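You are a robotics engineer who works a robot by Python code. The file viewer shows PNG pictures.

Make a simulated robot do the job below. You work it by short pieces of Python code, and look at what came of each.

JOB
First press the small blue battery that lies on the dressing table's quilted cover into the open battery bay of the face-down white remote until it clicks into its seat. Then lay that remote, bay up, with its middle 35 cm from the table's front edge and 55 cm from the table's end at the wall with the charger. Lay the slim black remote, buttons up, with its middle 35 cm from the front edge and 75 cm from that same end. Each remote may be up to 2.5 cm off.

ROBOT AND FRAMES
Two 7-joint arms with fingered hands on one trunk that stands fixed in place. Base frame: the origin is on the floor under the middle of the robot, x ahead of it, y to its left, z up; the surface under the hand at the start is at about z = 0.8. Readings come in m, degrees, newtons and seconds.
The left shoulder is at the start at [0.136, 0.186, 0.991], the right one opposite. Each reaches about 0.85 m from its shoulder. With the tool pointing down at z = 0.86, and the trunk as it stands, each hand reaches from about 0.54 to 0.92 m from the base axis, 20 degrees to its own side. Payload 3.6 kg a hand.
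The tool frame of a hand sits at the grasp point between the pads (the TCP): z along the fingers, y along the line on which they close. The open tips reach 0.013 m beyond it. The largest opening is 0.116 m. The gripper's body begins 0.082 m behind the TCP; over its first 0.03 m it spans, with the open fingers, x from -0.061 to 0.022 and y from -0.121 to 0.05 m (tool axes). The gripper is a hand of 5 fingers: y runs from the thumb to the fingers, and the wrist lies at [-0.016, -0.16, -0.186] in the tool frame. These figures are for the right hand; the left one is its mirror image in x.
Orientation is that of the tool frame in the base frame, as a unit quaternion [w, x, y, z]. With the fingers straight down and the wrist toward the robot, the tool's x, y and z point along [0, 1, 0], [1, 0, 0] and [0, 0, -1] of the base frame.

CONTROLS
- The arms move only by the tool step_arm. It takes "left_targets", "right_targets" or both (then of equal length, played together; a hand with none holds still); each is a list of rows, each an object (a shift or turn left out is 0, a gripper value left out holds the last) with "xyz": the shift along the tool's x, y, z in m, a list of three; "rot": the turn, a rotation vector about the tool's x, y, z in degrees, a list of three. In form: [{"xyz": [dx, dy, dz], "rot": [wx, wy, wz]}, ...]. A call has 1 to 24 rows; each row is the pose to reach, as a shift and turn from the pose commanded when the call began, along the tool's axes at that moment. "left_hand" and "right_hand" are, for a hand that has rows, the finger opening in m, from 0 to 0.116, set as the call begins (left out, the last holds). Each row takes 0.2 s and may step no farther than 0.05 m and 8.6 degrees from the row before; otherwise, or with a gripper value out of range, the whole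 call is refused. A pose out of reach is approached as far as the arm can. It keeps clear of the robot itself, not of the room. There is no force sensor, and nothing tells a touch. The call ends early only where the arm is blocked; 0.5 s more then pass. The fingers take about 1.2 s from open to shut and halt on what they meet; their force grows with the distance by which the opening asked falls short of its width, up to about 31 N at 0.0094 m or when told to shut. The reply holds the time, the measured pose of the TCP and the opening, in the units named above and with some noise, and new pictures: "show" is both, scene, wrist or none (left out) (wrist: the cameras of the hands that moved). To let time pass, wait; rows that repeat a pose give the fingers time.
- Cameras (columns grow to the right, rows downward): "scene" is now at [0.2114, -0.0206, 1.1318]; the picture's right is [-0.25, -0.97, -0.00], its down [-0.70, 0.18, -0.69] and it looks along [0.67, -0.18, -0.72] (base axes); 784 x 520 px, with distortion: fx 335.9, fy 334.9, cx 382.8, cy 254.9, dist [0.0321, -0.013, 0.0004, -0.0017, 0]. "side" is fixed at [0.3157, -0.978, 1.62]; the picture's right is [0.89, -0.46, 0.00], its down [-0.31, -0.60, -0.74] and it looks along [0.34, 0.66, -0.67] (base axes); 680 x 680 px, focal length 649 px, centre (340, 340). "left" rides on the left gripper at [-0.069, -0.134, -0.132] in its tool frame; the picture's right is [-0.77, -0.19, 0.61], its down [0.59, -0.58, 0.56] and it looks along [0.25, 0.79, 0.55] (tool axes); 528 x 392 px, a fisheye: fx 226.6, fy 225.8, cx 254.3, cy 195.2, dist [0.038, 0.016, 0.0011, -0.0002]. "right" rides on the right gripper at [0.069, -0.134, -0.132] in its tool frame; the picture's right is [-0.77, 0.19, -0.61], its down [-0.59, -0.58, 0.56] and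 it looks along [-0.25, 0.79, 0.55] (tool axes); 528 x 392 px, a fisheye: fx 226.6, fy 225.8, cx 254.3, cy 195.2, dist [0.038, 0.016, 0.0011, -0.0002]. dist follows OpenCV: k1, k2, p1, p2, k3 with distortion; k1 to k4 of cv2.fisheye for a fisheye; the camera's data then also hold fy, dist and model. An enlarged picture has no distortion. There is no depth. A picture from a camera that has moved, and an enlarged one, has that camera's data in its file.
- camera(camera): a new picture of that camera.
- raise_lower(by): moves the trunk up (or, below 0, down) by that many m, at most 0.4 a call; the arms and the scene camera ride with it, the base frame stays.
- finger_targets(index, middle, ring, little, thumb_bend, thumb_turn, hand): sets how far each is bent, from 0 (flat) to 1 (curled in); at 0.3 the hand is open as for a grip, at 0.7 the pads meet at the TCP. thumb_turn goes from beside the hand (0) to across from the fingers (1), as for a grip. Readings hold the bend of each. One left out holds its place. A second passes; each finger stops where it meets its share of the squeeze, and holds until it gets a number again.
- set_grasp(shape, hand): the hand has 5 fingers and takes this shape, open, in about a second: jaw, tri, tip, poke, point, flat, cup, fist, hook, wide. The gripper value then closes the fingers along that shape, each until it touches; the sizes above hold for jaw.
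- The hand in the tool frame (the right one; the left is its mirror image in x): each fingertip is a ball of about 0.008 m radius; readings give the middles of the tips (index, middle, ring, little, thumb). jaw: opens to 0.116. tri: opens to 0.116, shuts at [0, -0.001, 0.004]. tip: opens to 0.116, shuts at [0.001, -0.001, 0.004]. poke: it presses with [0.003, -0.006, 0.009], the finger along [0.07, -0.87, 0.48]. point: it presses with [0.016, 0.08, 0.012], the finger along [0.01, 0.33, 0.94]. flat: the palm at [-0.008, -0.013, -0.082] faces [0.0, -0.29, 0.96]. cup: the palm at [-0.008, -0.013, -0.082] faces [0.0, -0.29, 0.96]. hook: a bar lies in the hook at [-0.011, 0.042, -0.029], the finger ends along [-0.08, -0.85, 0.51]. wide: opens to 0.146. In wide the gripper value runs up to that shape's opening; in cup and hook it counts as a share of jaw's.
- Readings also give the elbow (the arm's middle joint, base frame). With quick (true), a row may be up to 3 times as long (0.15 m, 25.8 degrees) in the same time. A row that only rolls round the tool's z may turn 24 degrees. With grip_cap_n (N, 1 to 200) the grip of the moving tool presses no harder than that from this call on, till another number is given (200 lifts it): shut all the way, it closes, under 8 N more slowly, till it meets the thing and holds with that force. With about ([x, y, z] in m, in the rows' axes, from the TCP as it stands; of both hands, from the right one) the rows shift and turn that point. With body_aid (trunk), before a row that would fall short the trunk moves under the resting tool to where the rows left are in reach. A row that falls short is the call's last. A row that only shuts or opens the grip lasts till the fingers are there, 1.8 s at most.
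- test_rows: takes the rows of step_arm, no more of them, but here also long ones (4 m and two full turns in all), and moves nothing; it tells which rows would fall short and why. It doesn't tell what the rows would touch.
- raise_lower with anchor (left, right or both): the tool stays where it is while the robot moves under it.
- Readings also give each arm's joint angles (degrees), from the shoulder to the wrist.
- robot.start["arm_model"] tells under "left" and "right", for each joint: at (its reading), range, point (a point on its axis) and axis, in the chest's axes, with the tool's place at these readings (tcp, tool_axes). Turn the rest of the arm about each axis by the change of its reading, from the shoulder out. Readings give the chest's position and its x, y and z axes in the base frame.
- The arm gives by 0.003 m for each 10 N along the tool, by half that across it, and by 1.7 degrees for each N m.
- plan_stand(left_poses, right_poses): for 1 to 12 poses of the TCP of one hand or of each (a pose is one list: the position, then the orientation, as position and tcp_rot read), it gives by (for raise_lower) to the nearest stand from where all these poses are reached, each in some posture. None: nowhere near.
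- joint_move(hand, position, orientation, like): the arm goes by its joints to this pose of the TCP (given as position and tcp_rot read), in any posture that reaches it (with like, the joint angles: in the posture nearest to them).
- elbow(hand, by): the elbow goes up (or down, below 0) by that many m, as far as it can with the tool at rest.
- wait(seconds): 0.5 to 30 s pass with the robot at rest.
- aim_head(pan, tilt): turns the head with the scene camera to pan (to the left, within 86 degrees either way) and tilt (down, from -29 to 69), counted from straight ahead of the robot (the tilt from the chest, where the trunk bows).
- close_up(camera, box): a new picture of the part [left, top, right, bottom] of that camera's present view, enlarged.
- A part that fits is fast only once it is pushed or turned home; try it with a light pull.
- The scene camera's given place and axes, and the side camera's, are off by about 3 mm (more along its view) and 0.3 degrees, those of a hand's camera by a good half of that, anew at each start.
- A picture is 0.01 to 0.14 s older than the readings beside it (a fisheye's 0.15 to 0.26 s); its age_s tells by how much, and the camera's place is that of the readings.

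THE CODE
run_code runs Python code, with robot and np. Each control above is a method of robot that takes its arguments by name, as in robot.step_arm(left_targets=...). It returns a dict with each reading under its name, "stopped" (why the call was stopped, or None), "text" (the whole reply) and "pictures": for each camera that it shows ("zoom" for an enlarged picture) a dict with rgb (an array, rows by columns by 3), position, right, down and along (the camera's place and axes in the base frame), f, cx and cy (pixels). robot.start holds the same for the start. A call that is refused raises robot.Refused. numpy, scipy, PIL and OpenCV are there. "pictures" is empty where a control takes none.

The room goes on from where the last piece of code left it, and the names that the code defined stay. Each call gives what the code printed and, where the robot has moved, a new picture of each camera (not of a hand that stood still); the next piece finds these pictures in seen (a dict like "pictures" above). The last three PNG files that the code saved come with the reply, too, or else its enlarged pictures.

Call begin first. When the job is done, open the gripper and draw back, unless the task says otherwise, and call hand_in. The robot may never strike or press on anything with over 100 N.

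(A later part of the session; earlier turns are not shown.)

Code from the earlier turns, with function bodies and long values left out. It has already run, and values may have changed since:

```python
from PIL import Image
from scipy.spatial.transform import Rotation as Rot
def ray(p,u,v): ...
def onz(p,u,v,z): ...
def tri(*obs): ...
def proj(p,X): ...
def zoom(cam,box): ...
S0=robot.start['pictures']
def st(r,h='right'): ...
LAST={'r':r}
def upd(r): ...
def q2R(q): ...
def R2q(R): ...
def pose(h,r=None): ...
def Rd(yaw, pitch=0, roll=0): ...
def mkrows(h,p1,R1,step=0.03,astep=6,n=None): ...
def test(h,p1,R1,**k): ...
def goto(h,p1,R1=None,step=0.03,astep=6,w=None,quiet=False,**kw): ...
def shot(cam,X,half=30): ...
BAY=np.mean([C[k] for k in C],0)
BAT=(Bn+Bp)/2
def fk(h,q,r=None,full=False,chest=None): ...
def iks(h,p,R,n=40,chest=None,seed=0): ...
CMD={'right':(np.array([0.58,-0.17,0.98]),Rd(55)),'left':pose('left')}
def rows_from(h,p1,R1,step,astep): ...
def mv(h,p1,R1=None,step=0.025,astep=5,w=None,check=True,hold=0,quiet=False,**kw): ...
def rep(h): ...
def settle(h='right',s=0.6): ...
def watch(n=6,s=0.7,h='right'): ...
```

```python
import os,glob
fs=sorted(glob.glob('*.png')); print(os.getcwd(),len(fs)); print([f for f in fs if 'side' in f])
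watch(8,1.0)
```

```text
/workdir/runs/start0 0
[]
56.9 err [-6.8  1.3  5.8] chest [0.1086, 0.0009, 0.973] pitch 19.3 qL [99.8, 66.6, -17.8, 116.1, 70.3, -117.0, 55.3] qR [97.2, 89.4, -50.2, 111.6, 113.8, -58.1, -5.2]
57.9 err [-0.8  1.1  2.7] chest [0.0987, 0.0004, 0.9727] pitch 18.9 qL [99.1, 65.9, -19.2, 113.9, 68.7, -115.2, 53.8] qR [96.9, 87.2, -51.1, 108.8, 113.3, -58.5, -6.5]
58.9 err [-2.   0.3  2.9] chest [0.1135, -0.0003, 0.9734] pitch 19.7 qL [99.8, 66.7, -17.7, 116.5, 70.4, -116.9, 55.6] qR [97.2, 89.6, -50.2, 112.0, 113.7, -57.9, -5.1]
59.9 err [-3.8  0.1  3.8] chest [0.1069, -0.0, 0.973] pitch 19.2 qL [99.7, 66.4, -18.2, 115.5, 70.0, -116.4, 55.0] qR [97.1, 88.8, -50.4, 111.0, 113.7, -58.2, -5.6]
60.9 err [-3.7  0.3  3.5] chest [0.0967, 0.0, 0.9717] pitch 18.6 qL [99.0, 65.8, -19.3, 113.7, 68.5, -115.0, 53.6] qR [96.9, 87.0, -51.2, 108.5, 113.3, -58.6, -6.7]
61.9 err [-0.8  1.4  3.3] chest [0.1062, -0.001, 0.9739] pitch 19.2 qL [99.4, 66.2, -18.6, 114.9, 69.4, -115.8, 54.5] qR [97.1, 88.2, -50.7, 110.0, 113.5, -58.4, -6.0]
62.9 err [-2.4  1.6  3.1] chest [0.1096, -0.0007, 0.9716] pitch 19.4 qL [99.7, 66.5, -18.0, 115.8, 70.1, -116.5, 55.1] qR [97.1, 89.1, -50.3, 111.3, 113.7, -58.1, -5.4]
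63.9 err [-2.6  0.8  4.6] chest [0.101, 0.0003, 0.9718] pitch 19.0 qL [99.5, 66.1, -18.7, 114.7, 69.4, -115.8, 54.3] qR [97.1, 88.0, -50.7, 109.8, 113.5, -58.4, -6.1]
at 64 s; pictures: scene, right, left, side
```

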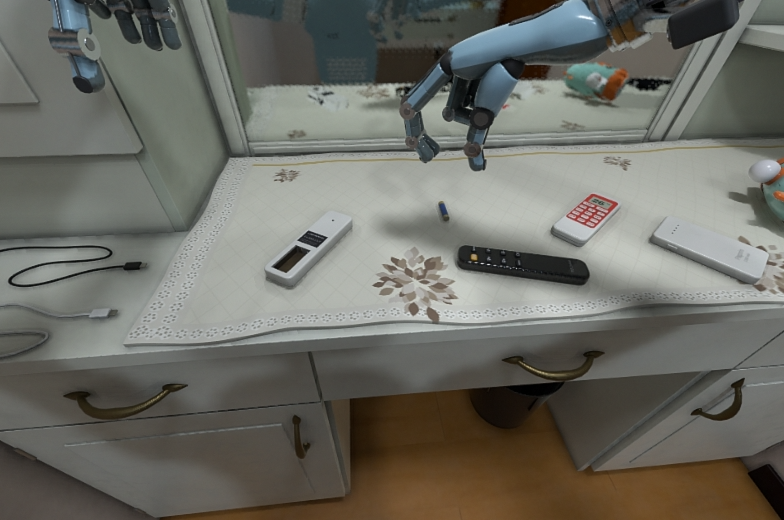

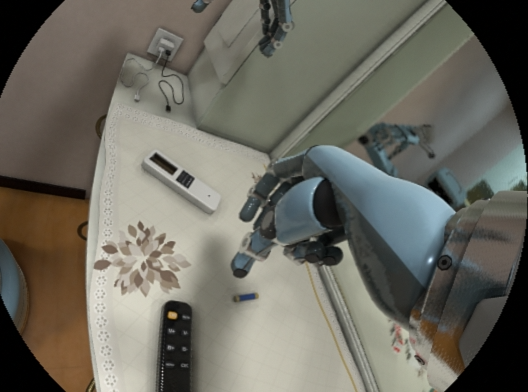

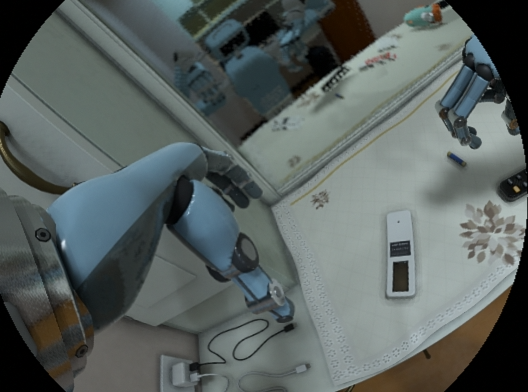

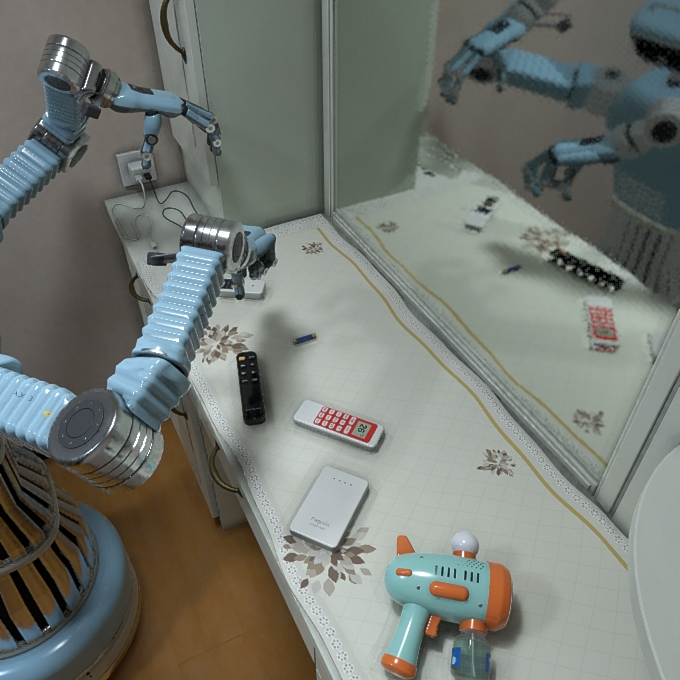

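```python
cur=robot.camera(camera='side')['pictures']['side']['rgb']
im=np.concatenate([S0['side']['rgb'][380:680,0:200],cur[380:680,0:200]],1)
Image.fromarray(im).resize((1000,750),Image.LANCZOS).save('cmp.png')
print(LAST['r']['text'])
```

```text
time: 63.9
left_position: [0.5737, 0.1717, 1.0562]
left_tcp_rot: [0.0, 0.707, 0.707, 0.002]
left_width: 0.1157
left_shape: jaw
left_bend: [0.3, 0.3, 0.3, 0.3, 0.3, 0.98]
left_fingertips: [[-0.009, 0.0659, 0.0053], [0.0096, 0.0661, 0.0051], [0.028, 0.0662, -0.0003], [0.0444, 0.0659, -0.0204], [-0.0002, -0.0667, 0.0043]]
left_joint angles: [99.5, 66.1, -18.7, 114.7, 69.4, -115.8, 54.3]
left_elbow: [0.3742, 0.3876, 1.0378]
right_position: [0.5774, -0.1192, 0.9546]
right_tcp_rot: [-0.001, 0.301, 0.954, 0.0]
right_width: 0.0393
right_shape: tri
right_bend: [0.56, 0.56, 0.95, 0.96, 0.57, 1.0]
right_fingertips: [[0.0096, 0.0284, 0.0049], [-0.0094, 0.0276, 0.0045], [-0.0268, -0.0264, -0.0513], [-0.037, -0.0285, -0.0601], [-0.0001, -0.0278, 0.0046]]
right_joint angles: [97.1, 88.0, -50.7, 109.8, 113.5, -58.4, -6.1]
right_elbow: [0.2919, -0.4479, 1.0512]
trunk travel left (down, up): [-0.165, 0.598]
chest position: [0.101, 0.0003, 0.9718]
chest axes: [[0.9456, 0.0, -0.3252], [0.0, 1.0, 0.0001], [0.3252, -0.0001, 0.9456]]
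head pan, tilt: [-5.0, 42.1]
at 64 s; pictures: cmp.png
```

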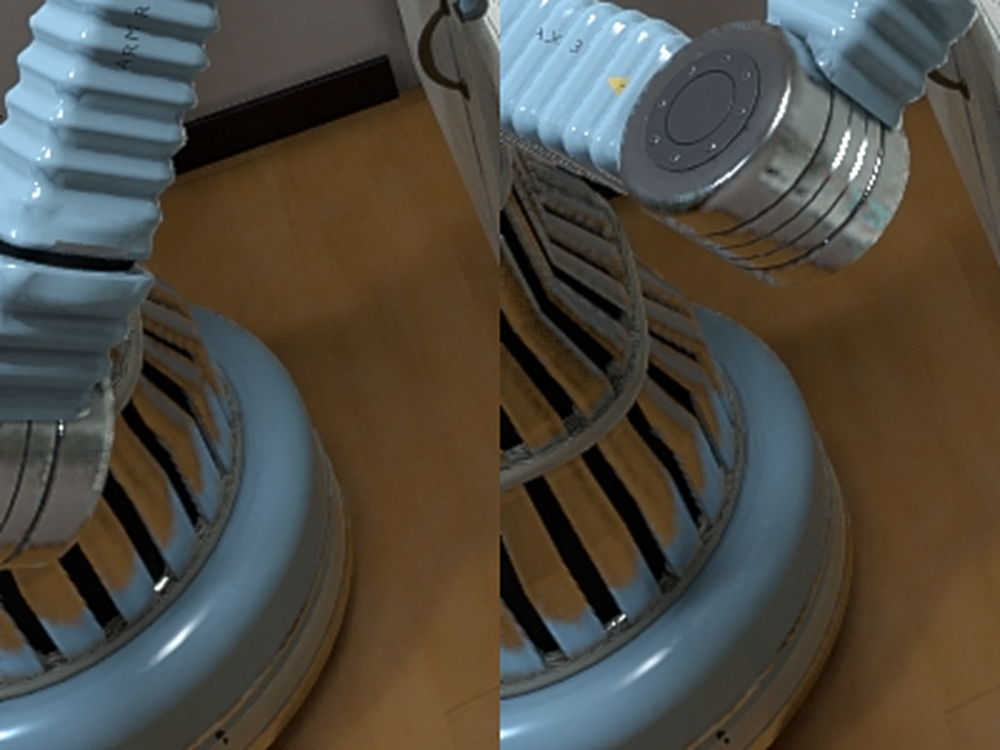

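```python
for pp,yy,pit in [([0.46,0.22,0.95],0,0),([0.46,0.20,0.95],-20,0),([0.44,0.22,0.95],-10,30),([0.44,0.22,0.95],-10,-30),([0.40,0.22,0.92],-20,30)]:
    print(pp,yy,pit,Rd(yy,pit).apply([0,0,1]),test('left',pp,Rd(yy,pit),n=8).split('\n')[0])
    for mg,q,el in iks('left',np.array(pp),Rd(yy,pit),n=12)[:6]: print('   ',round(mg,1),np.round(q),el)
```

```text
[0.46, 0.22, 0.95] 0 0 [ 0.  0. -1.] every row is in reach
    2.6 [ -49.  107.  104.  141.  -95.   77. -113.] [0.159  0.4825 1.0795]
    0.1 [  42.  100.   23.  144.  -92.   88. -113.] [0.1991 0.4893 1.0386]
    0.0 [ 44. 100.  22. 144.  88. -89.  67.] [0.2019 0.4893 1.0362]
[0.46, 0.2, 0.95] -20 0 [ 0.  0. -1.] every row is in reach
    5.5 [  14.   99.   46.  138.  -85.   73. -138.] [0.1728 0.4964 1.0258]
    3.9 [ 43.  86.  26. 140.  92. -89.  44.] [0.2288 0.4902 0.9695]
    2.4 [  69.  136.  -26.  142.  -68.   38. -148.] [0.0787 0.436  1.1538]
    0.0 [ -66.  102.  115.  138.  -85.   59. -139.] [0.1304 0.4858 1.0812]
    0.0 [168.  -9. 114. 144.  93.  92.  66.] [ 0.2827 -0.0106  1.1993]
    0.0 [ 164.  -10.  110.  144.  -86.  -96. -114.] [ 0.2966 -0.0148  1.1842]
[0.44, 0.22, 0.95] -10 30 [-0.4924  0.0868 -0.866 ] every row is in reach
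    22.6 [   9.  124.   40.  118.  -59.   81. -142.] [0.1896 0.4394 1.1462]
    6.4 [ 149.  -17.   96.  125. -107. -102.  -89.] [ 0.3375 -0.0293  1.1175]
    5.0 [ 139.  -17.   86.  125. -104. -110.  -91.] [ 0.3615 -0.0224  1.0842]
    3.3 [  83.   85.  -16.  123.  106. -112.   52.] [0.2943 0.4579 1.0265]
    2.9 [ 137.  -16.   83.  125. -103. -112.  -92.] [ 0.3674 -0.0196  1.0757]
    2.1 [  31.  145.    6.  119.  -41.   63. -158.] [0.1406 0.3727 1.2206]
[0.44, 0.22, 0.95] -10 -30 [ 0.4924 -0.0868 -0.866 ] left hand would fall short: row 5, 6, 7, 8 (row 5: joint 4 at its end (1 is at the shoulder); short by 0.018 m and 3.0 degrees; the last pose is in reach with the trunk moved by 0.2 m; with body_aid the robot looks for a place from which the rows are in reach)
[0.4, 0.22, 0.92] -20 30 [-0.4698  0.171  -0.866 ] every row is in reach
    17.0 [-21. 113.  73. 127. 115. -86.  36.] [0.1871 0.4705 1.0937]
    5.4 [ 149.  -18.   97.  135. -108. -101. -106.] [ 0.3341 -0.0335  1.1156]
    4.0 [ 138.  -18.   85.  135. -106. -111. -110.] [ 0.3621 -0.0255  1.0754]
    4.0 [  67.   84.    1.  132.  109. -111.   48.] [0.278  0.4703 0.993 ]
    1.0 [135. -17.  82. 135.  74. 114.  69.] [ 0.3703 -0.0213  1.0631]
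    0.0 [  68.   80.    3.  132.  -72.  115. -131.] [0.2917 0.464  0.9796]
at 64 s; pictures: scene, side
```

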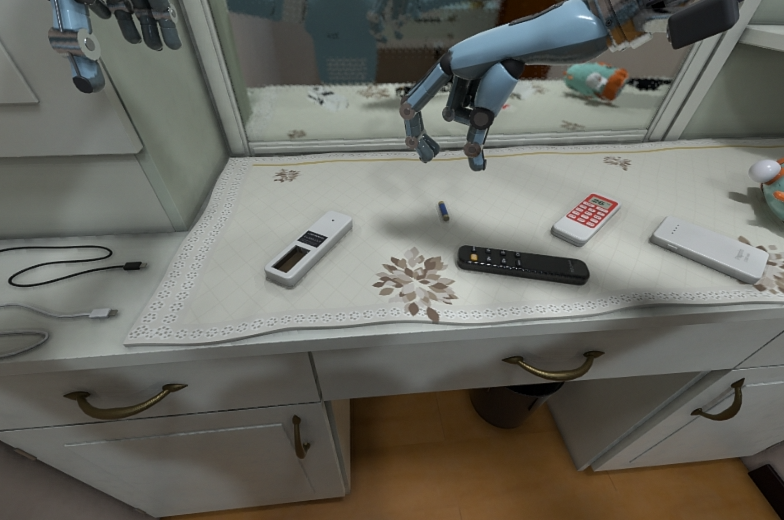

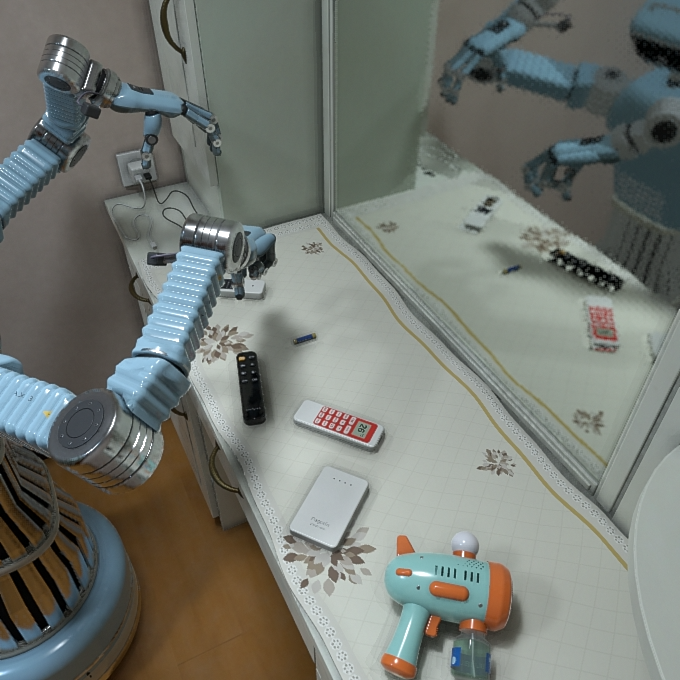

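```python
r=upd(robot.raise_lower(by=0.10,anchor='both')); print(r['text'])
watch(5,1.0)
```

```text
time: 66.1
left_position: [0.573, 0.1711, 1.0539]
left_tcp_rot: [0.0, 0.708, 0.707, 0.001]
left_width: 0.1157
left_shape: jaw
left_bend: [0.3, 0.3, 0.3, 0.3, 0.3, 0.98]
left_fingertips: [[-0.009, 0.0659, 0.0053], [0.0096, 0.0661, 0.0051], [0.028, 0.0662, -0.0003], [0.0444, 0.0659, -0.0204], [-0.0002, -0.0667, 0.0043]]
left_joint angles: [76.1, 64.6, -23.2, 119.8, 59.4, -101.8, 55.4]
left_elbow: [0.3251, 0.4101, 1.0751]
right_position: [0.5768, -0.1198, 0.9508]
right_tcp_rot: [-0.002, 0.301, 0.954, 0.001]
right_width: 0.0393
right_shape: tri
right_bend: [0.56, 0.56, 0.95, 0.96, 0.57, 1.0]
right_fingertips: [[0.0096, 0.0284, 0.0049], [-0.0094, 0.0276, 0.0045], [-0.0268, -0.0264, -0.0513], [-0.037, -0.0285, -0.0601], [-0.0001, -0.0278, 0.0046]]
right_joint angles: [82.6, 80.5, -60.6, 106.2, 107.9, -45.6, -13.2]
right_elbow: [0.2753, -0.4463, 1.1207]
trunk travel left (down, up): [-0.265, 0.498]
chest position: [0.0586, -0.0001, 1.0729]
chest axes: [[0.9805, 0.0, -0.1964], [0.0, 1.0, 0.0], [0.1964, 0.0, 0.9805]]
head pan, tilt: [-5.0, 42.1]
67.1 err [-3.7  1.3  1.8] chest [0.0585, -0.0001, 1.0729] pitch 11.3 qL [76.2, 64.6, -23.2, 119.8, 59.4, -101.8, 55.4] qR [82.6, 80.6, -60.6, 106.3, 107.9, -45.6, -13.2]
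68.1 err [-3.7  1.3  1.8] chest [0.0585, -0.0001, 1.0729] pitch 11.3 qL [76.2, 64.6, -23.2, 119.8, 59.4, -101.8, 55.4] qR [82.6, 80.6, -60.6, 106.3, 107.9, -45.6, -13.2]
69.1 err [-3.7  1.3  1.9] chest [0.0585, -0.0001, 1.0729] pitch 11.3 qL [76.2, 64.6, -23.2, 119.8, 59.4, -101.8, 55.4] qR [82.6, 80.6, -60.6, 106.3, 107.9, -45.6, -13.2]
70.1 err [-3.7  1.3  1.9] chest [0.0585, -0.0001, 1.0729] pitch 11.3 qL [76.2, 64.6, -23.2, 119.8, 59.4, -101.8, 55.4] qR [82.6, 80.6, -60.6, 106.3, 107.9, -45.6, -13.2]
71.1 err [-3.7  1.3  1.9] chest [0.0585, -0.0001, 1.0729] pitch 11.3 qL [76.2, 64.6, -23.2, 119.8, 59.4, -101.8, 55.4] qR [82.6, 80.6, -60.6, 106.3, 107.9, -45.6, -13.2]
at 71 s; pictures: scene, side
```

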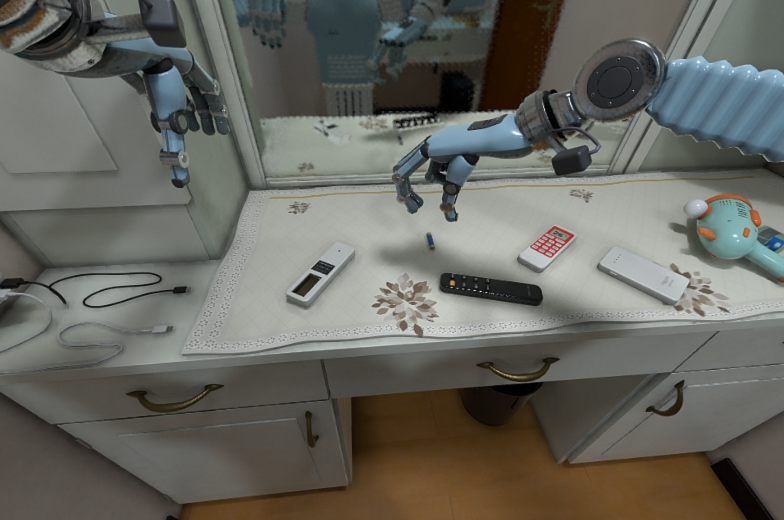

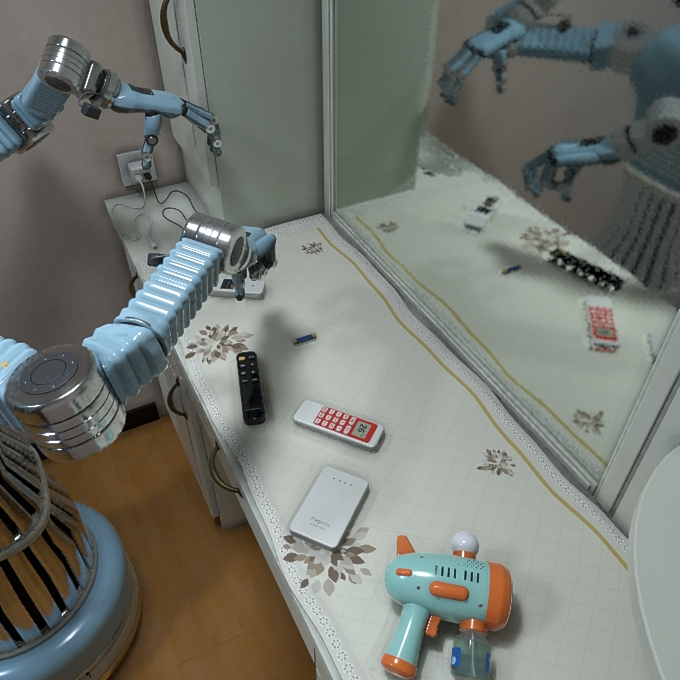

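```python
def sync(h): CMD[h]=pose(h)
sync('right'); sync('left')
for nm,p,R in [('pick',[0.668,-0.151,0.82],Rd(89)),('bay',[0.558,0.084,0.84],Rd(57.3)),('w target',[0.794,-0.005,0.82],Rd(0)),('b target',[0.794,-0.205,0.82],Rd(0))]:
    print(nm,test('right',p,R,n=10).split('\n')[0])
    for mg,q,el in iks('right',np.array(p),R,n=8)[:3]: print('   ',round(mg,1),np.round(q),el)
r=mv('right',[0.565,0.075,0.895],Rd(57.3),step=0.015)
watch(4,0.8)
```

```text
pick every row is in reach
    22.6 [ 87.  41. -75.  25. -38.  83.  85.] [ 0.3959 -0.2861  1.0461]
    22.5 [  95.   40. -117.   25.    2.   80.   76.] [ 0.401  -0.2763  1.0688]
    11.4 [  92.   18.  101.   25.  -36. -104. -111.] [ 0.4098 -0.2169  1.0388]
bay every row is in reach
    38.2 [ 108.   50. -103.  106.   60.  -20.   48.] [ 0.3858 -0.2997  1.1536]
    12.5 [  76.   46.  -61.  106. -118.   49. -160.] [ 0.3722 -0.3254  1.0086]
    2.1 [  49.  -21.   12.  104.   13. -103.  -41.] [ 0.2596 -0.053   0.8449]
w target every row is in reach
    47.3 [ 86.  24. -63.  53.  37. -57.  56.] [ 0.4074 -0.201   1.0194]
    2.2 [ 85. -21.  59.  53. -47. -52.  -5.] [ 0.3462 -0.0248  0.9745]
    0.4 [  77.   15.  -33.   52. -164.   63. -139.] [ 0.3923 -0.1758  0.9679]
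b target every row is in reach
    61.9 [ 78.  49. -62.  64.  51. -47.  43.] [ 0.37   -0.3381  1.0283]
    58.1 [ 68.  40. -34.  63.  37. -57.  29.] [ 0.3632 -0.3172  0.9699]
    38.3 [ 63.  15.  12.  63.   7. -67.   0.] [ 0.3611 -0.2192  0.9094]
right at [0.5649 0.075  0.8955] err [-0.1 -0.   0.5] ang [ 0.22 -0.06  0.07] w 0.0393 q [90.4, 52.5, -70.2, 106.4, 73.5, -44.0, 22.9] chest [0.0596, -0.0004, 1.0715]
75.2 err [ 0.7  0.9 -0.4] chest [0.0597, -0.0003, 1.0715] pitch 11.4 qL [76.5, 64.7, -23.1, 119.8, 59.6, -102.0, 55.4] qR [90.3, 52.5, -70.2, 106.4, 73.3, -43.9, 23.0]
76.0 err [ 0.8  0.8 -0.3] chest [0.0597, -0.0003, 1.0715] pitch 11.4 qL [76.5, 64.7, -23.1, 119.8, 59.6, -102.0, 55.4] qR [90.3, 52.5, -70.2, 106.4, 73.3, -43.9, 23.0]
76.8 err [ 0.7  0.9 -0.3] chest [0.0597, -0.0003, 1.0715] pitch 11.4 qL [76.5, 64.7, -23.1, 119.8, 59.6, -102.0, 55.4] qR [90.3, 52.5, -70.2, 106.4, 73.3, -43.9, 23.0]
77.6 err [ 0.7  0.9 -0.3] chest [0.0597, -0.0003, 1.0715] pitch 11.4 qL [76.5, 64.7, -23.1, 119.8, 59.6, -102.0, 55.4] qR [90.3, 52.5, -70.2, 106.4, 73.3, -43.9, 23.0]
at 78 s; pictures: scene, right, side
```

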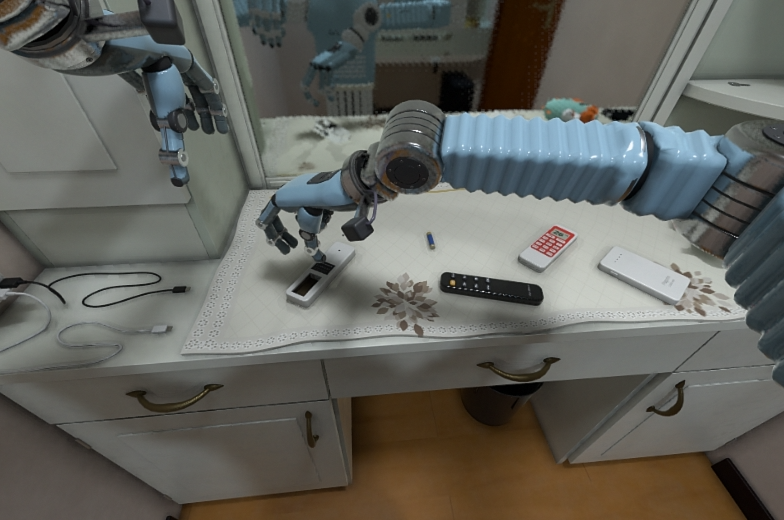

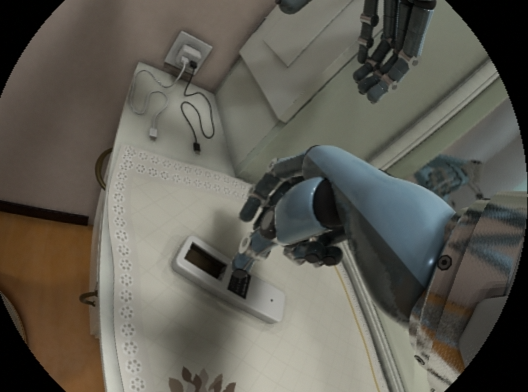

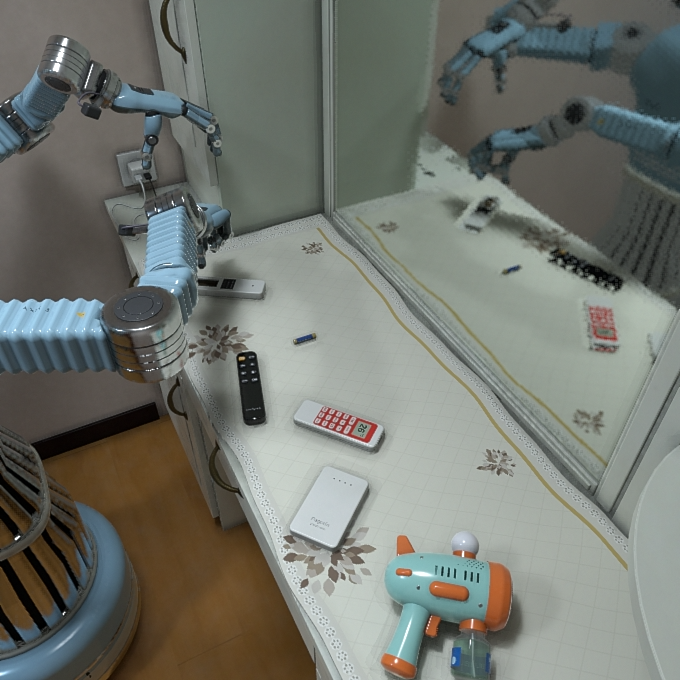

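```python
def shotp(cam,X,half):
    z=shot(cam,X,half)
    if cam in('left','right'): z['tool']=pose(cam)
    return z
w1=shotp('right',BAY,40)
w1s=shotp('scene',BAY,30)
r=mv('right',[0.63,0.09,0.895],Rd(0),step=0.015); settle()
w2=shotp('right',BAY,40)
```

```text
right at [0.6346 0.0897 0.893 ] err [ 4.6 -0.3 -2. ] ang [-0.32 -0.16 -0.16] w 0.0393 q [95.9, 29.2, -71.6, 93.9, 39.9, -86.1, 85.3] chest [0.0587, 0.0009, 1.0737]
right at [0.6345 0.0896 0.8929] err [ 4.5 -0.4 -2.1] ang [-0.32 -0.16 -0.16] w 0.0393 q [95.9, 29.3, -71.6, 93.9, 39.9, -86.1, 85.3] chest [0.0588, 0.0008, 1.0737]
at 82 s; pictures: scene, right, side, 132_zoom.png, 134_zoom.png, 139_zoom.png
```

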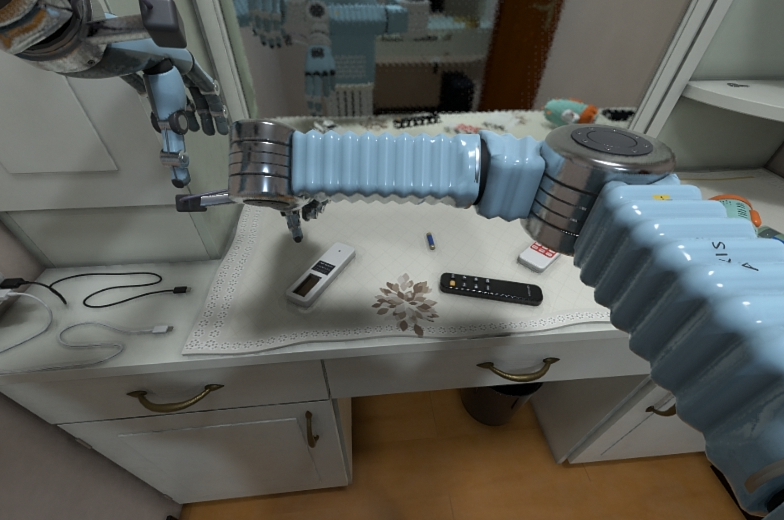

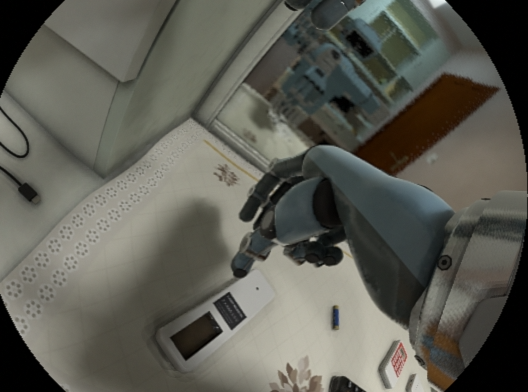

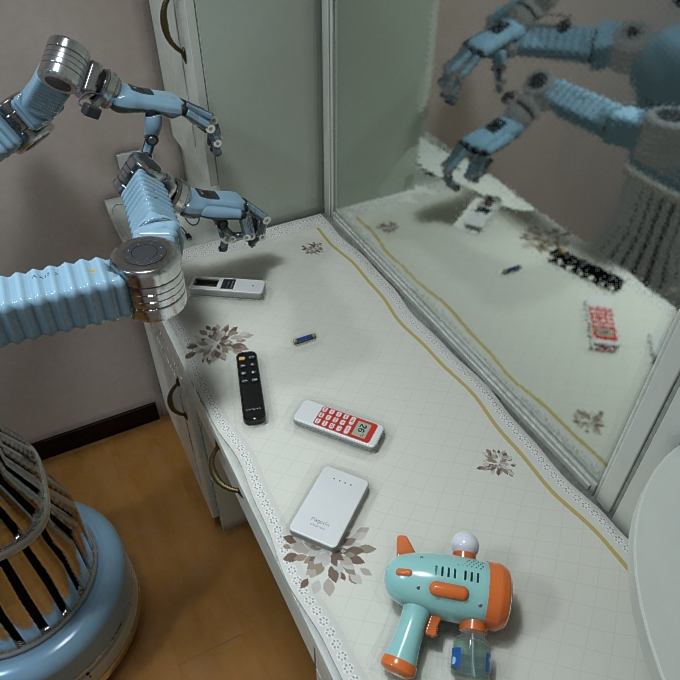

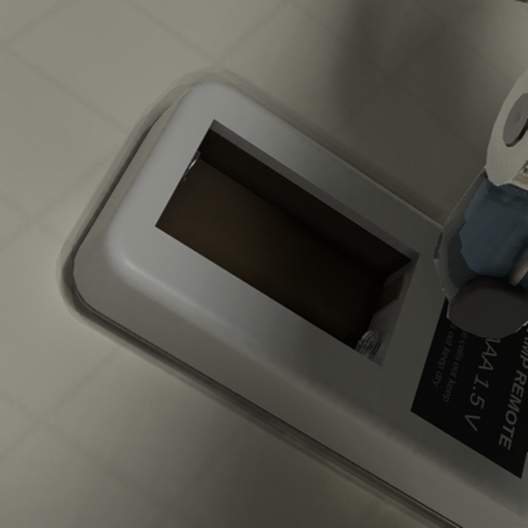

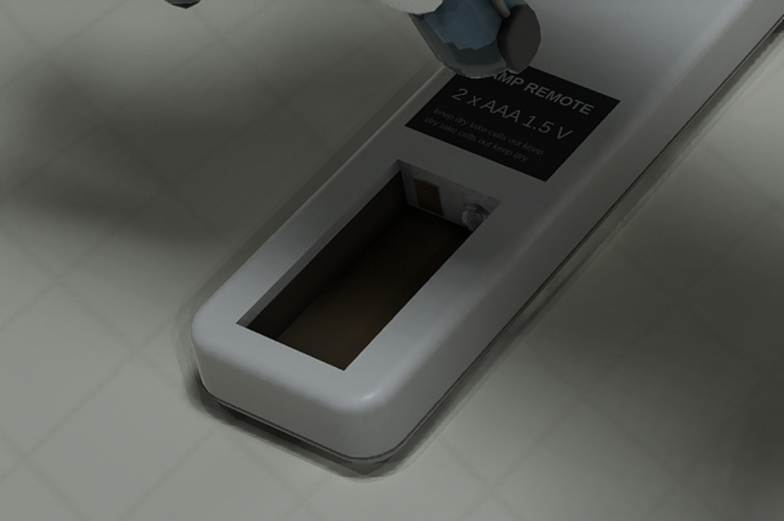

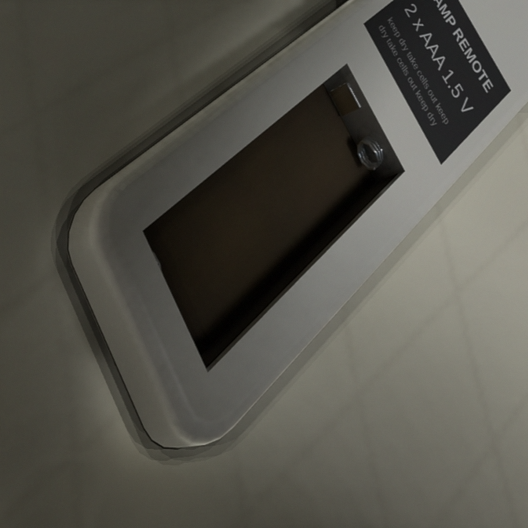

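```python
r=mv('right',[0.66,-0.14,0.90],Rd(0),step=0.02); settle()
w3=shotp('right',BAT,35); w3b=shotp('right',BAY,30)
r=mv('right',[0.668,-0.151,0.87],Rd(89),step=0.015); settle(); watch(2)
w4=shotp('right',BAT,40)
```

```text
right at [ 0.6659 -0.1415  0.8994] err [ 5.9 -1.5 -0.6] ang [-0.32  0.   -0.16] w 0.0393 q [85.3, 65.3, -67.7, 107.2, 46.8, -67.2, 70.5] chest [0.0588, -0.0004, 1.0724]
right at [ 0.6658 -0.1412  0.8997] err [ 5.8 -1.2 -0.3] ang [-0.32 -0.16 -0.16] w 0.0393 q [85.4, 65.2, -67.7, 107.2, 46.7, -67.4, 70.5] chest [0.0586, -0.0005, 1.0725]
Traceback (most recent call last):
  File "code24", line 3, in <module>
    w3=shotp('right',BAT,35); w3b=shotp('right',BAY,30)
                                  ~~~~~^^^^^^^^^^^^^^^^
  File "code23", line 3, in shotp
    z=shot(cam,X,half)
  File "code9", line 7, in shot
    r=robot.close_up(camera=cam,box=[int(b) for b in box]); z=r['pictures']['zoom']
Refused: -9 is not a number from 0 to 528
at 85 s; pictures: scene, right, side, 145_zoom.png
```

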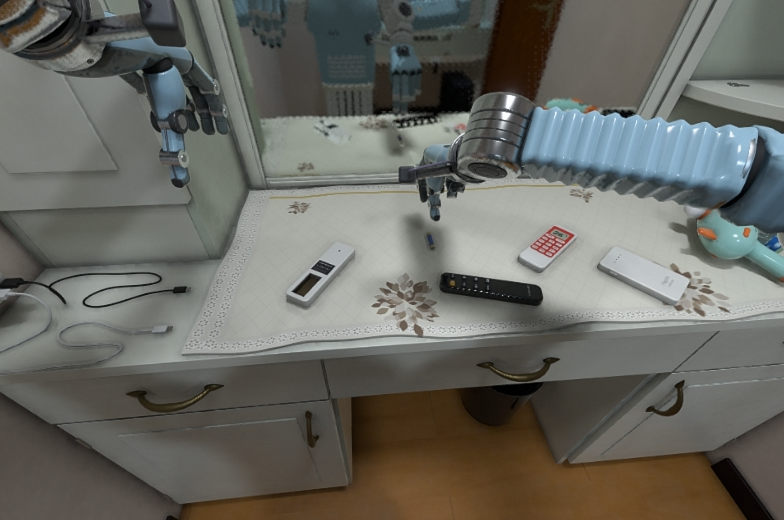

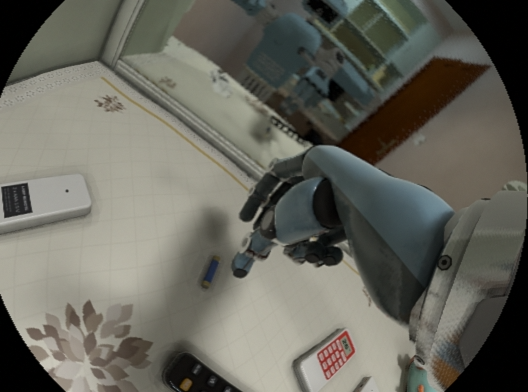

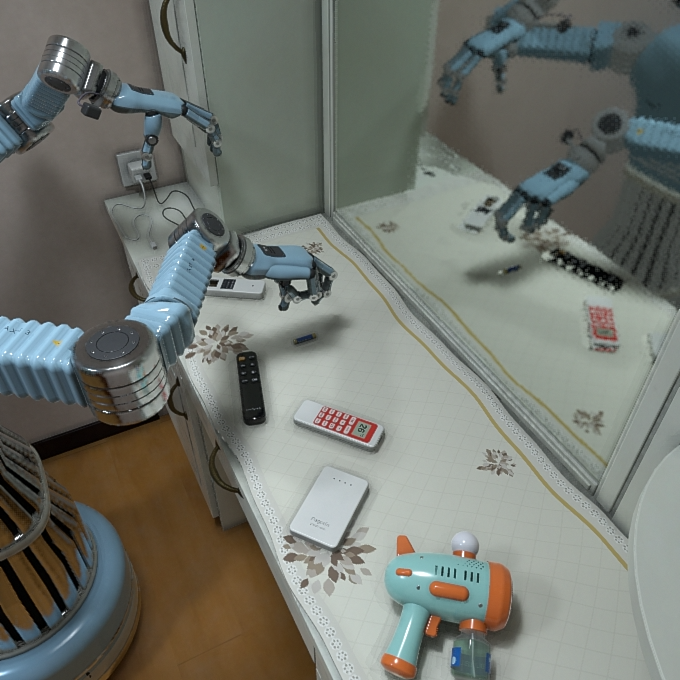

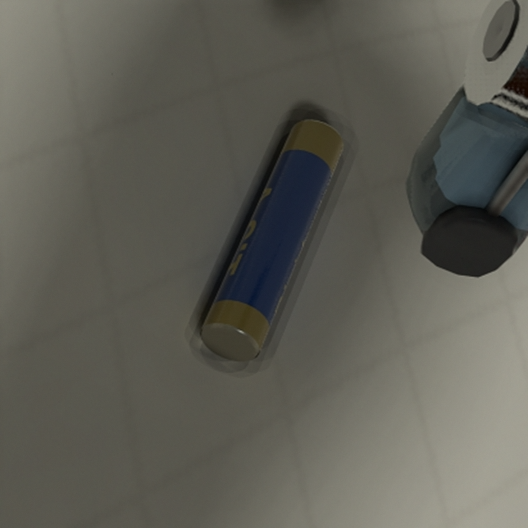

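```python
sync('right')
r=mv('right',[0.668,-0.151,0.88],Rd(89),step=0.015); settle(); watch(2)
w4=shotp('right',BAT,40); w4b=shotp('right',BAY,30); w4s=shotp('scene',BAT,30)
```

```text
right at [ 0.67   -0.151   0.8781] err [ 2.   0.  -1.9] ang [-0.11  0.23 -0.2 ] w 0.0393 q [85.6, 45.9, -53.4, 35.5, 123.1, -87.3, -83.1] chest [0.0665, -0.0005, 1.0723]
right at [ 0.6716 -0.1514  0.878 ] err [ 3.6 -0.4 -2. ] ang [0.35 0.68 0.03] w 0.0393 q [83.4, 50.1, -52.6, 44.9, 123.5, -84.9, -79.0] chest [0.0819, -0.0012, 1.0739]
90.7 err [  9.6 -11.2  -2.7] chest [0.0983, 0.0006, 1.0754] pitch 13.4 qL [75.8, 67.2, -19.8, 127.0, 62.2, -105.0, 59.4] qR [81.7, 54.7, -53.6, 51.4, 125.5, -81.8, -75.8]
91.4 err [ 1.2 -1.6 -2.6] chest [0.1044, 0.0, 1.0754] pitch 13.7 qL [75.9, 67.8, -18.8, 128.5, 63.3, -105.8, 60.4] qR [80.1, 56.6, -52.3, 57.9, 125.5, -80.3, -74.2]
at 91 s; pictures: scene, right, side, 154_zoom.png, 156_zoom.png, 158_zoom.png
```

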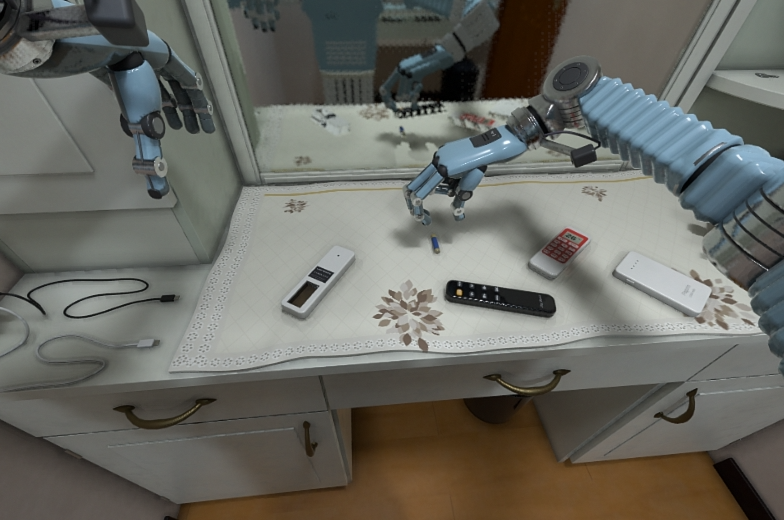

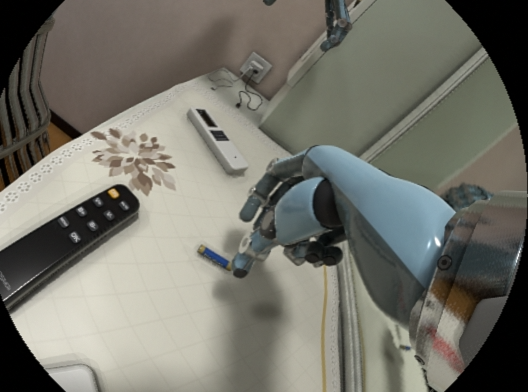

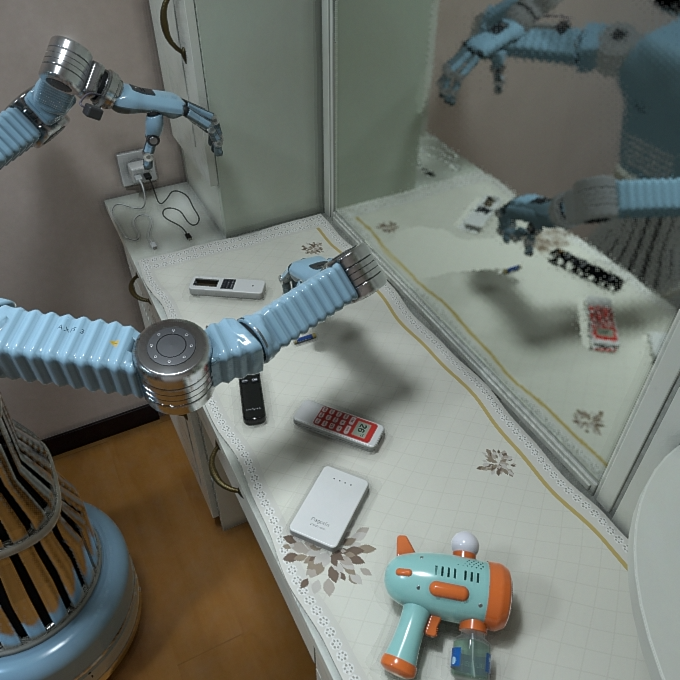

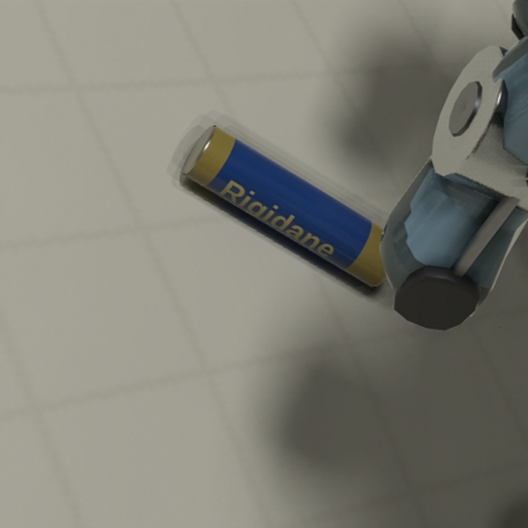

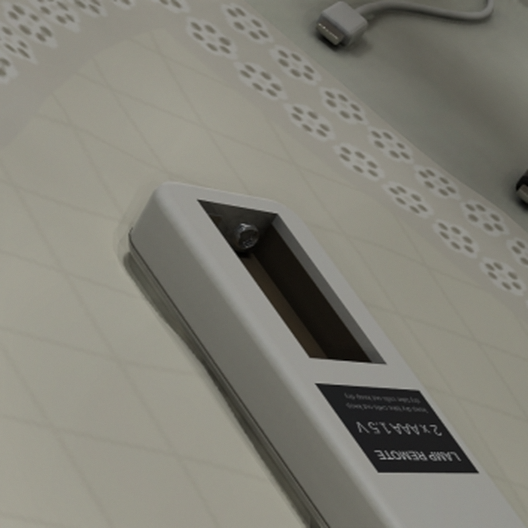

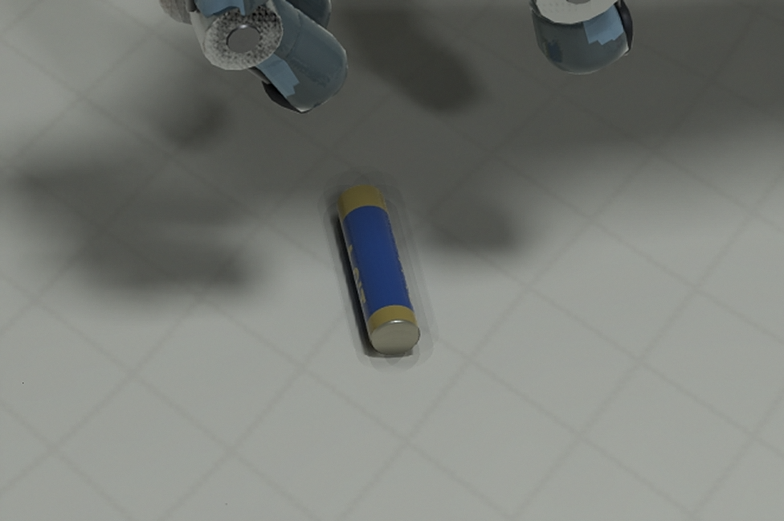

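```python
r=mv('right',[0.58,-0.20,0.94],Rd(50),step=0.015); watch(4,0.8)
for q in ([76,64.6,-23,120,59.4,-102,55],[40,35,-10,130,40,-90,40],[10,15,0,130,0,-50,0],[0,10,0,100,0,-30,0],[0,10,0,20,0,0,0],[-20,15,0,120,0,-40,0],[-20,15,0,120,0,40,0]):
    p,R,pts=fk('left',q,full=True); print(q,'tcp',p,'elbow',pts[3],'wrist',pts[5],'x',R.apply([1,0,0]),'y',R.apply([0,1,0]),'z',R.apply([0,0,1]))
```

```text
right at [ 0.5815 -0.1992  0.9404] err [1.5 0.8 0.4] ang [0.01 0.36 0.13] w 0.0393 q [71.5, 87.2, -54.2, 102.8, 114.0, -45.4, -23.2] chest [0.0582, -0.0002, 1.0785]
95.1 err [ 1.4  1.1 -1.4] chest [0.0578, -0.0002, 1.0786] pitch 11.0 qL [75.2, 64.5, -23.4, 119.8, 59.1, -101.1, 55.1] qR [71.5, 87.3, -54.2, 102.9, 113.9, -45.4, -23.2]
95.9 err [ 1.4  1.1 -1.3] chest [0.0578, -0.0002, 1.0786] pitch 11.0 qL [75.2, 64.5, -23.4, 119.8, 59.1, -101.1, 55.1] qR [71.5, 87.3, -54.2, 102.9, 113.9, -45.4, -23.2]
96.7 err [ 1.4  1.1 -1.3] chest [0.0578, -0.0002, 1.0786] pitch 11.0 qL [75.2, 64.5, -23.4, 119.8, 59.1, -101.1, 55.1] qR [71.5, 87.3, -54.2, 102.9, 113.9, -45.4, -23.2]
97.5 err [ 1.4  1.1 -1.3] chest [0.0578, -0.0002, 1.0786] pitch 11.0 qL [75.2, 64.5, -23.4, 119.8, 59.1, -101.1, 55.1] qR [71.5, 87.3, -54.2, 102.9, 113.9, -45.4, -23.2]
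[76, 64.6, -23, 120, 59.4, -102, 55] tcp [0.5709 0.1725 1.0632] elbow [0.322  0.4082 1.0826] wrist [0.4097 0.188  1.2487] x [0.0027 1.     0.0064] y [ 1.     -0.0028  0.0059] z [ 0.0059  0.0064 -1.    ]
[40, 35, -10, 130, 40, -90, 40] tcp [0.5368 0.0702 0.8945] elbow [0.2674 0.3399 0.8651] wrist [0.3972 0.1776 1.0665] x [ 0.2627  0.9261 -0.2707] y [ 0.9633 -0.2679  0.0184] z [-0.0555 -0.2656 -0.9625]
[10, 15, 0, 130, 0, -50, 0] tcp [0.5793 0.2076 0.8429] elbow [0.1062 0.2703 0.7721] wrist [0.3469 0.2167 0.9236] x [0.056  0.9658 0.2533] y [ 0.8524 -0.1783  0.4915] z [ 0.5199  0.1884 -0.8332]
[0, 10, 0, 100, 0, -30, 0] tcp [0.527  0.2466 0.58  ] elbow [0.0471 0.2468 0.7677] wrist [0.3345 0.2431 0.7334] x [0.0332 0.9848 0.1704] y [ 0.9805 -0.0651  0.1856] z [ 0.1939  0.1609 -0.9677]
[0, 10, 0, 20, 0, 0, 0] tcp [0.0718 0.3211 0.2382] elbow [0.0471 0.2468 0.7677] wrist [0.0644 0.2955 0.483 ] x [0.0331 0.9848 0.1704] y [ 0.7787  0.0814 -0.622 ] z [-0.6265  0.1533 -0.7642]
[-20, 15, 0, 120, 0, -40, 0] tcp [0.3883 0.2941 0.5892] elbow [-0.0631  0.2704  0.8049] wrist [0.2244 0.2684 0.7712] x [0.037  0.9653 0.2586] y [ 0.999  -0.0421  0.0143] z [ 0.0247  0.2578 -0.9659]
[-20, 15, 0, 120, 0, 40, 0] tcp [0.4318 0.2115 0.891 ] elbow [-0.0631  0.2704  0.8049] wrist [0.2244 0.2684 0.7712] x [0.0371 0.9653 0.2586] y [ 0.1492 -0.2613  0.9537] z [ 0.9881  0.0032 -0.1537]
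at 98 s; pictures: scene, right, side
```

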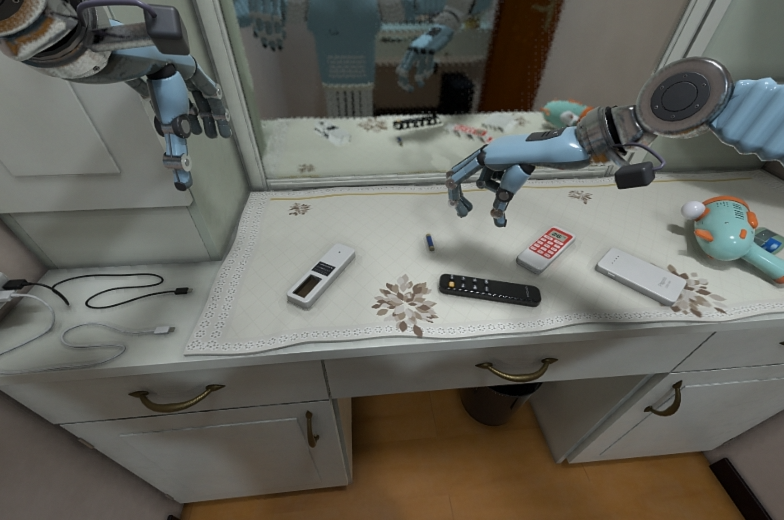

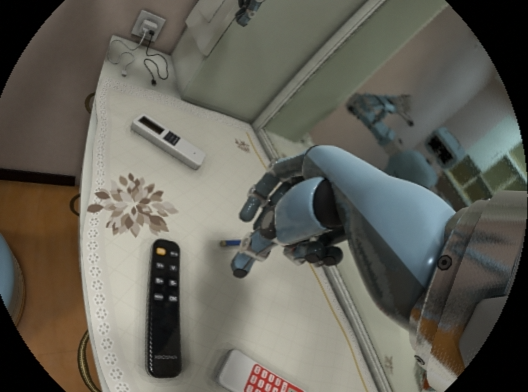

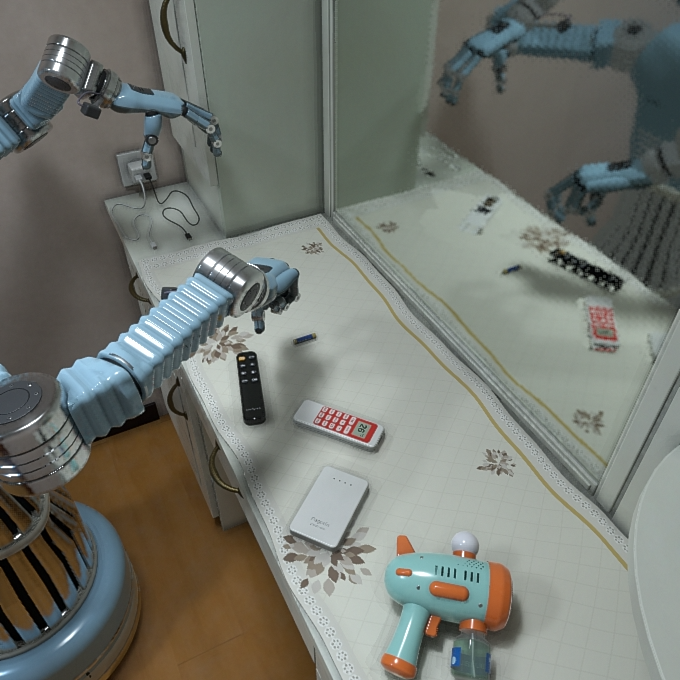

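```python
def handpts(h,p,R):
    s=1 if h=='right' else -1
    L=[[s*x,y,z] for x in(-0.061,0.024) for y,z in((-0.091,0.012),(0.085,0.012),(-0.121,-0.082),(0.05,-0.11))]+[[s*0.069,-0.134,-0.132],[s*0.1,-0.134,-0.11]]
    return p+R.apply(L)
def pathchk(h,qa,qb,n=10):
    for s in np.linspace(0,1,n+1):
        q=np.array(qa)*(1-s)+np.array(qb)*s; p,R,pts=fk(h,q,full=True); H=handpts(h,p,R)
        print(round(s,1),'tcp',p,'el',pts[3],'wr',pts[5],'hand max x %.3f min z %.3f y %.3f..%.3f'%(H[:,0].max(),H[:,2].min(),H[:,1].min(),H[:,1].max()))
qa=LAST['r']['left_joint angles']
q1=[25,30,-10,136,25,-35,20]; q2=[-18,16,-8,138,0,15,0]
pathchk('left',qa,q1,6); print(); pathchk('left',q1,q2,6)
p,R=fk('left',q2); cam=p+R.apply([-0.069,-0.134,-0.132]); print('cam',cam,'look',R.apply([0.25,0.79,0.55]),'to bay',(BAY-cam)/np.linalg.norm(BAY-cam))
```

```text
0.0 tcp [0.5733 0.1718 1.0561] el [0.3213 0.4087 1.0791] wr [0.4135 0.1885 1.2427] hand max x 0.658 min z 1.044 y 0.072..0.233
0.2 tcp [0.5857 0.1214 1.0241] el [0.3234 0.3998 1.0311] wr [0.4186 0.181  1.1949] hand max x 0.682 min z 1.001 y 0.057..0.210
0.3 tcp [0.5872 0.0764 1.0027] el [0.3156 0.3898 0.9818] wr [0.4166 0.1765 1.1493] hand max x 0.689 min z 0.966 y 0.023..0.188
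0.5 tcp [0.5814 0.0414 0.9934] el [0.2979 0.3785 0.9335] wr [0.4084 0.1748 1.1069] hand max x 0.685 min z 0.942 y -0.019..0.168
0.7 tcp [0.5712 0.0198 0.9953] el [0.2708 0.3653 0.8885] wr [0.395  0.1755 1.0683] hand max x 0.673 min z 0.930 y -0.042..0.154
0.8 tcp [0.5588 0.0143 1.0058] el [0.2355 0.3497 0.8487] wr [0.3772 0.1782 1.0338] hand max x 0.655 min z 0.929 y -0.044..0.149
1.0 tcp [0.5445 0.0253 1.0212] el [0.1934 0.3316 0.816 ] wr [0.3559 0.1826 1.0034] hand max x 0.632 min z 0.937 y -0.026..0.153

0.0 tcp [0.5445 0.0253 1.0212] el [0.1934 0.3316 0.816 ] wr [0.3559 0.1826 1.0034] hand max x 0.632 min z 0.937 y -0.026..0.153
0.2 tcp [0.5373 0.0432 1.0074] el [0.1538 0.3259 0.8001] wr [0.3418 0.1887 0.9722] hand max x 0.619 min z 0.921 y -0.005..0.165
0.3 tcp [0.5259 0.0631 0.9941] el [0.1126 0.3185 0.7894] wr [0.3241 0.1945 0.9431] hand max x 0.601 min z 0.908 y 0.018..0.179
0.5 tcp [0.5103 0.0836 0.9815] el [0.0705 0.3096 0.7841] wr [0.3032 0.1999 0.9167] hand max x 0.578 min z 0.894 y 0.040..0.194
0.7 tcp [0.4903 0.1037 0.9702] el [0.0283 0.2989 0.7843] wr [0.2794 0.2048 0.8931] hand max x 0.550 min z 0.880 y 0.061..0.208
0.8 tcp [0.4662 0.1221 0.9604] el [-0.013   0.2866  0.7898] wr [0.2532 0.209  0.8727] hand max x 0.517 min z 0.857 y 0.077..0.222
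1.0 tcp [0.4386 0.1378 0.9527] el [-0.0527  0.2725  0.8005] wr [0.225  0.2124 0.8557] hand max x 0.481 min z 0.836 y 0.086..0.235
cam [0.2688 0.118  0.8481] look [ 0.7562 -0.0096  0.6459] to bay [ 0.9887 -0.1361 -0.0631]
at 98 s; pictures: none, as the robot has not moved
```

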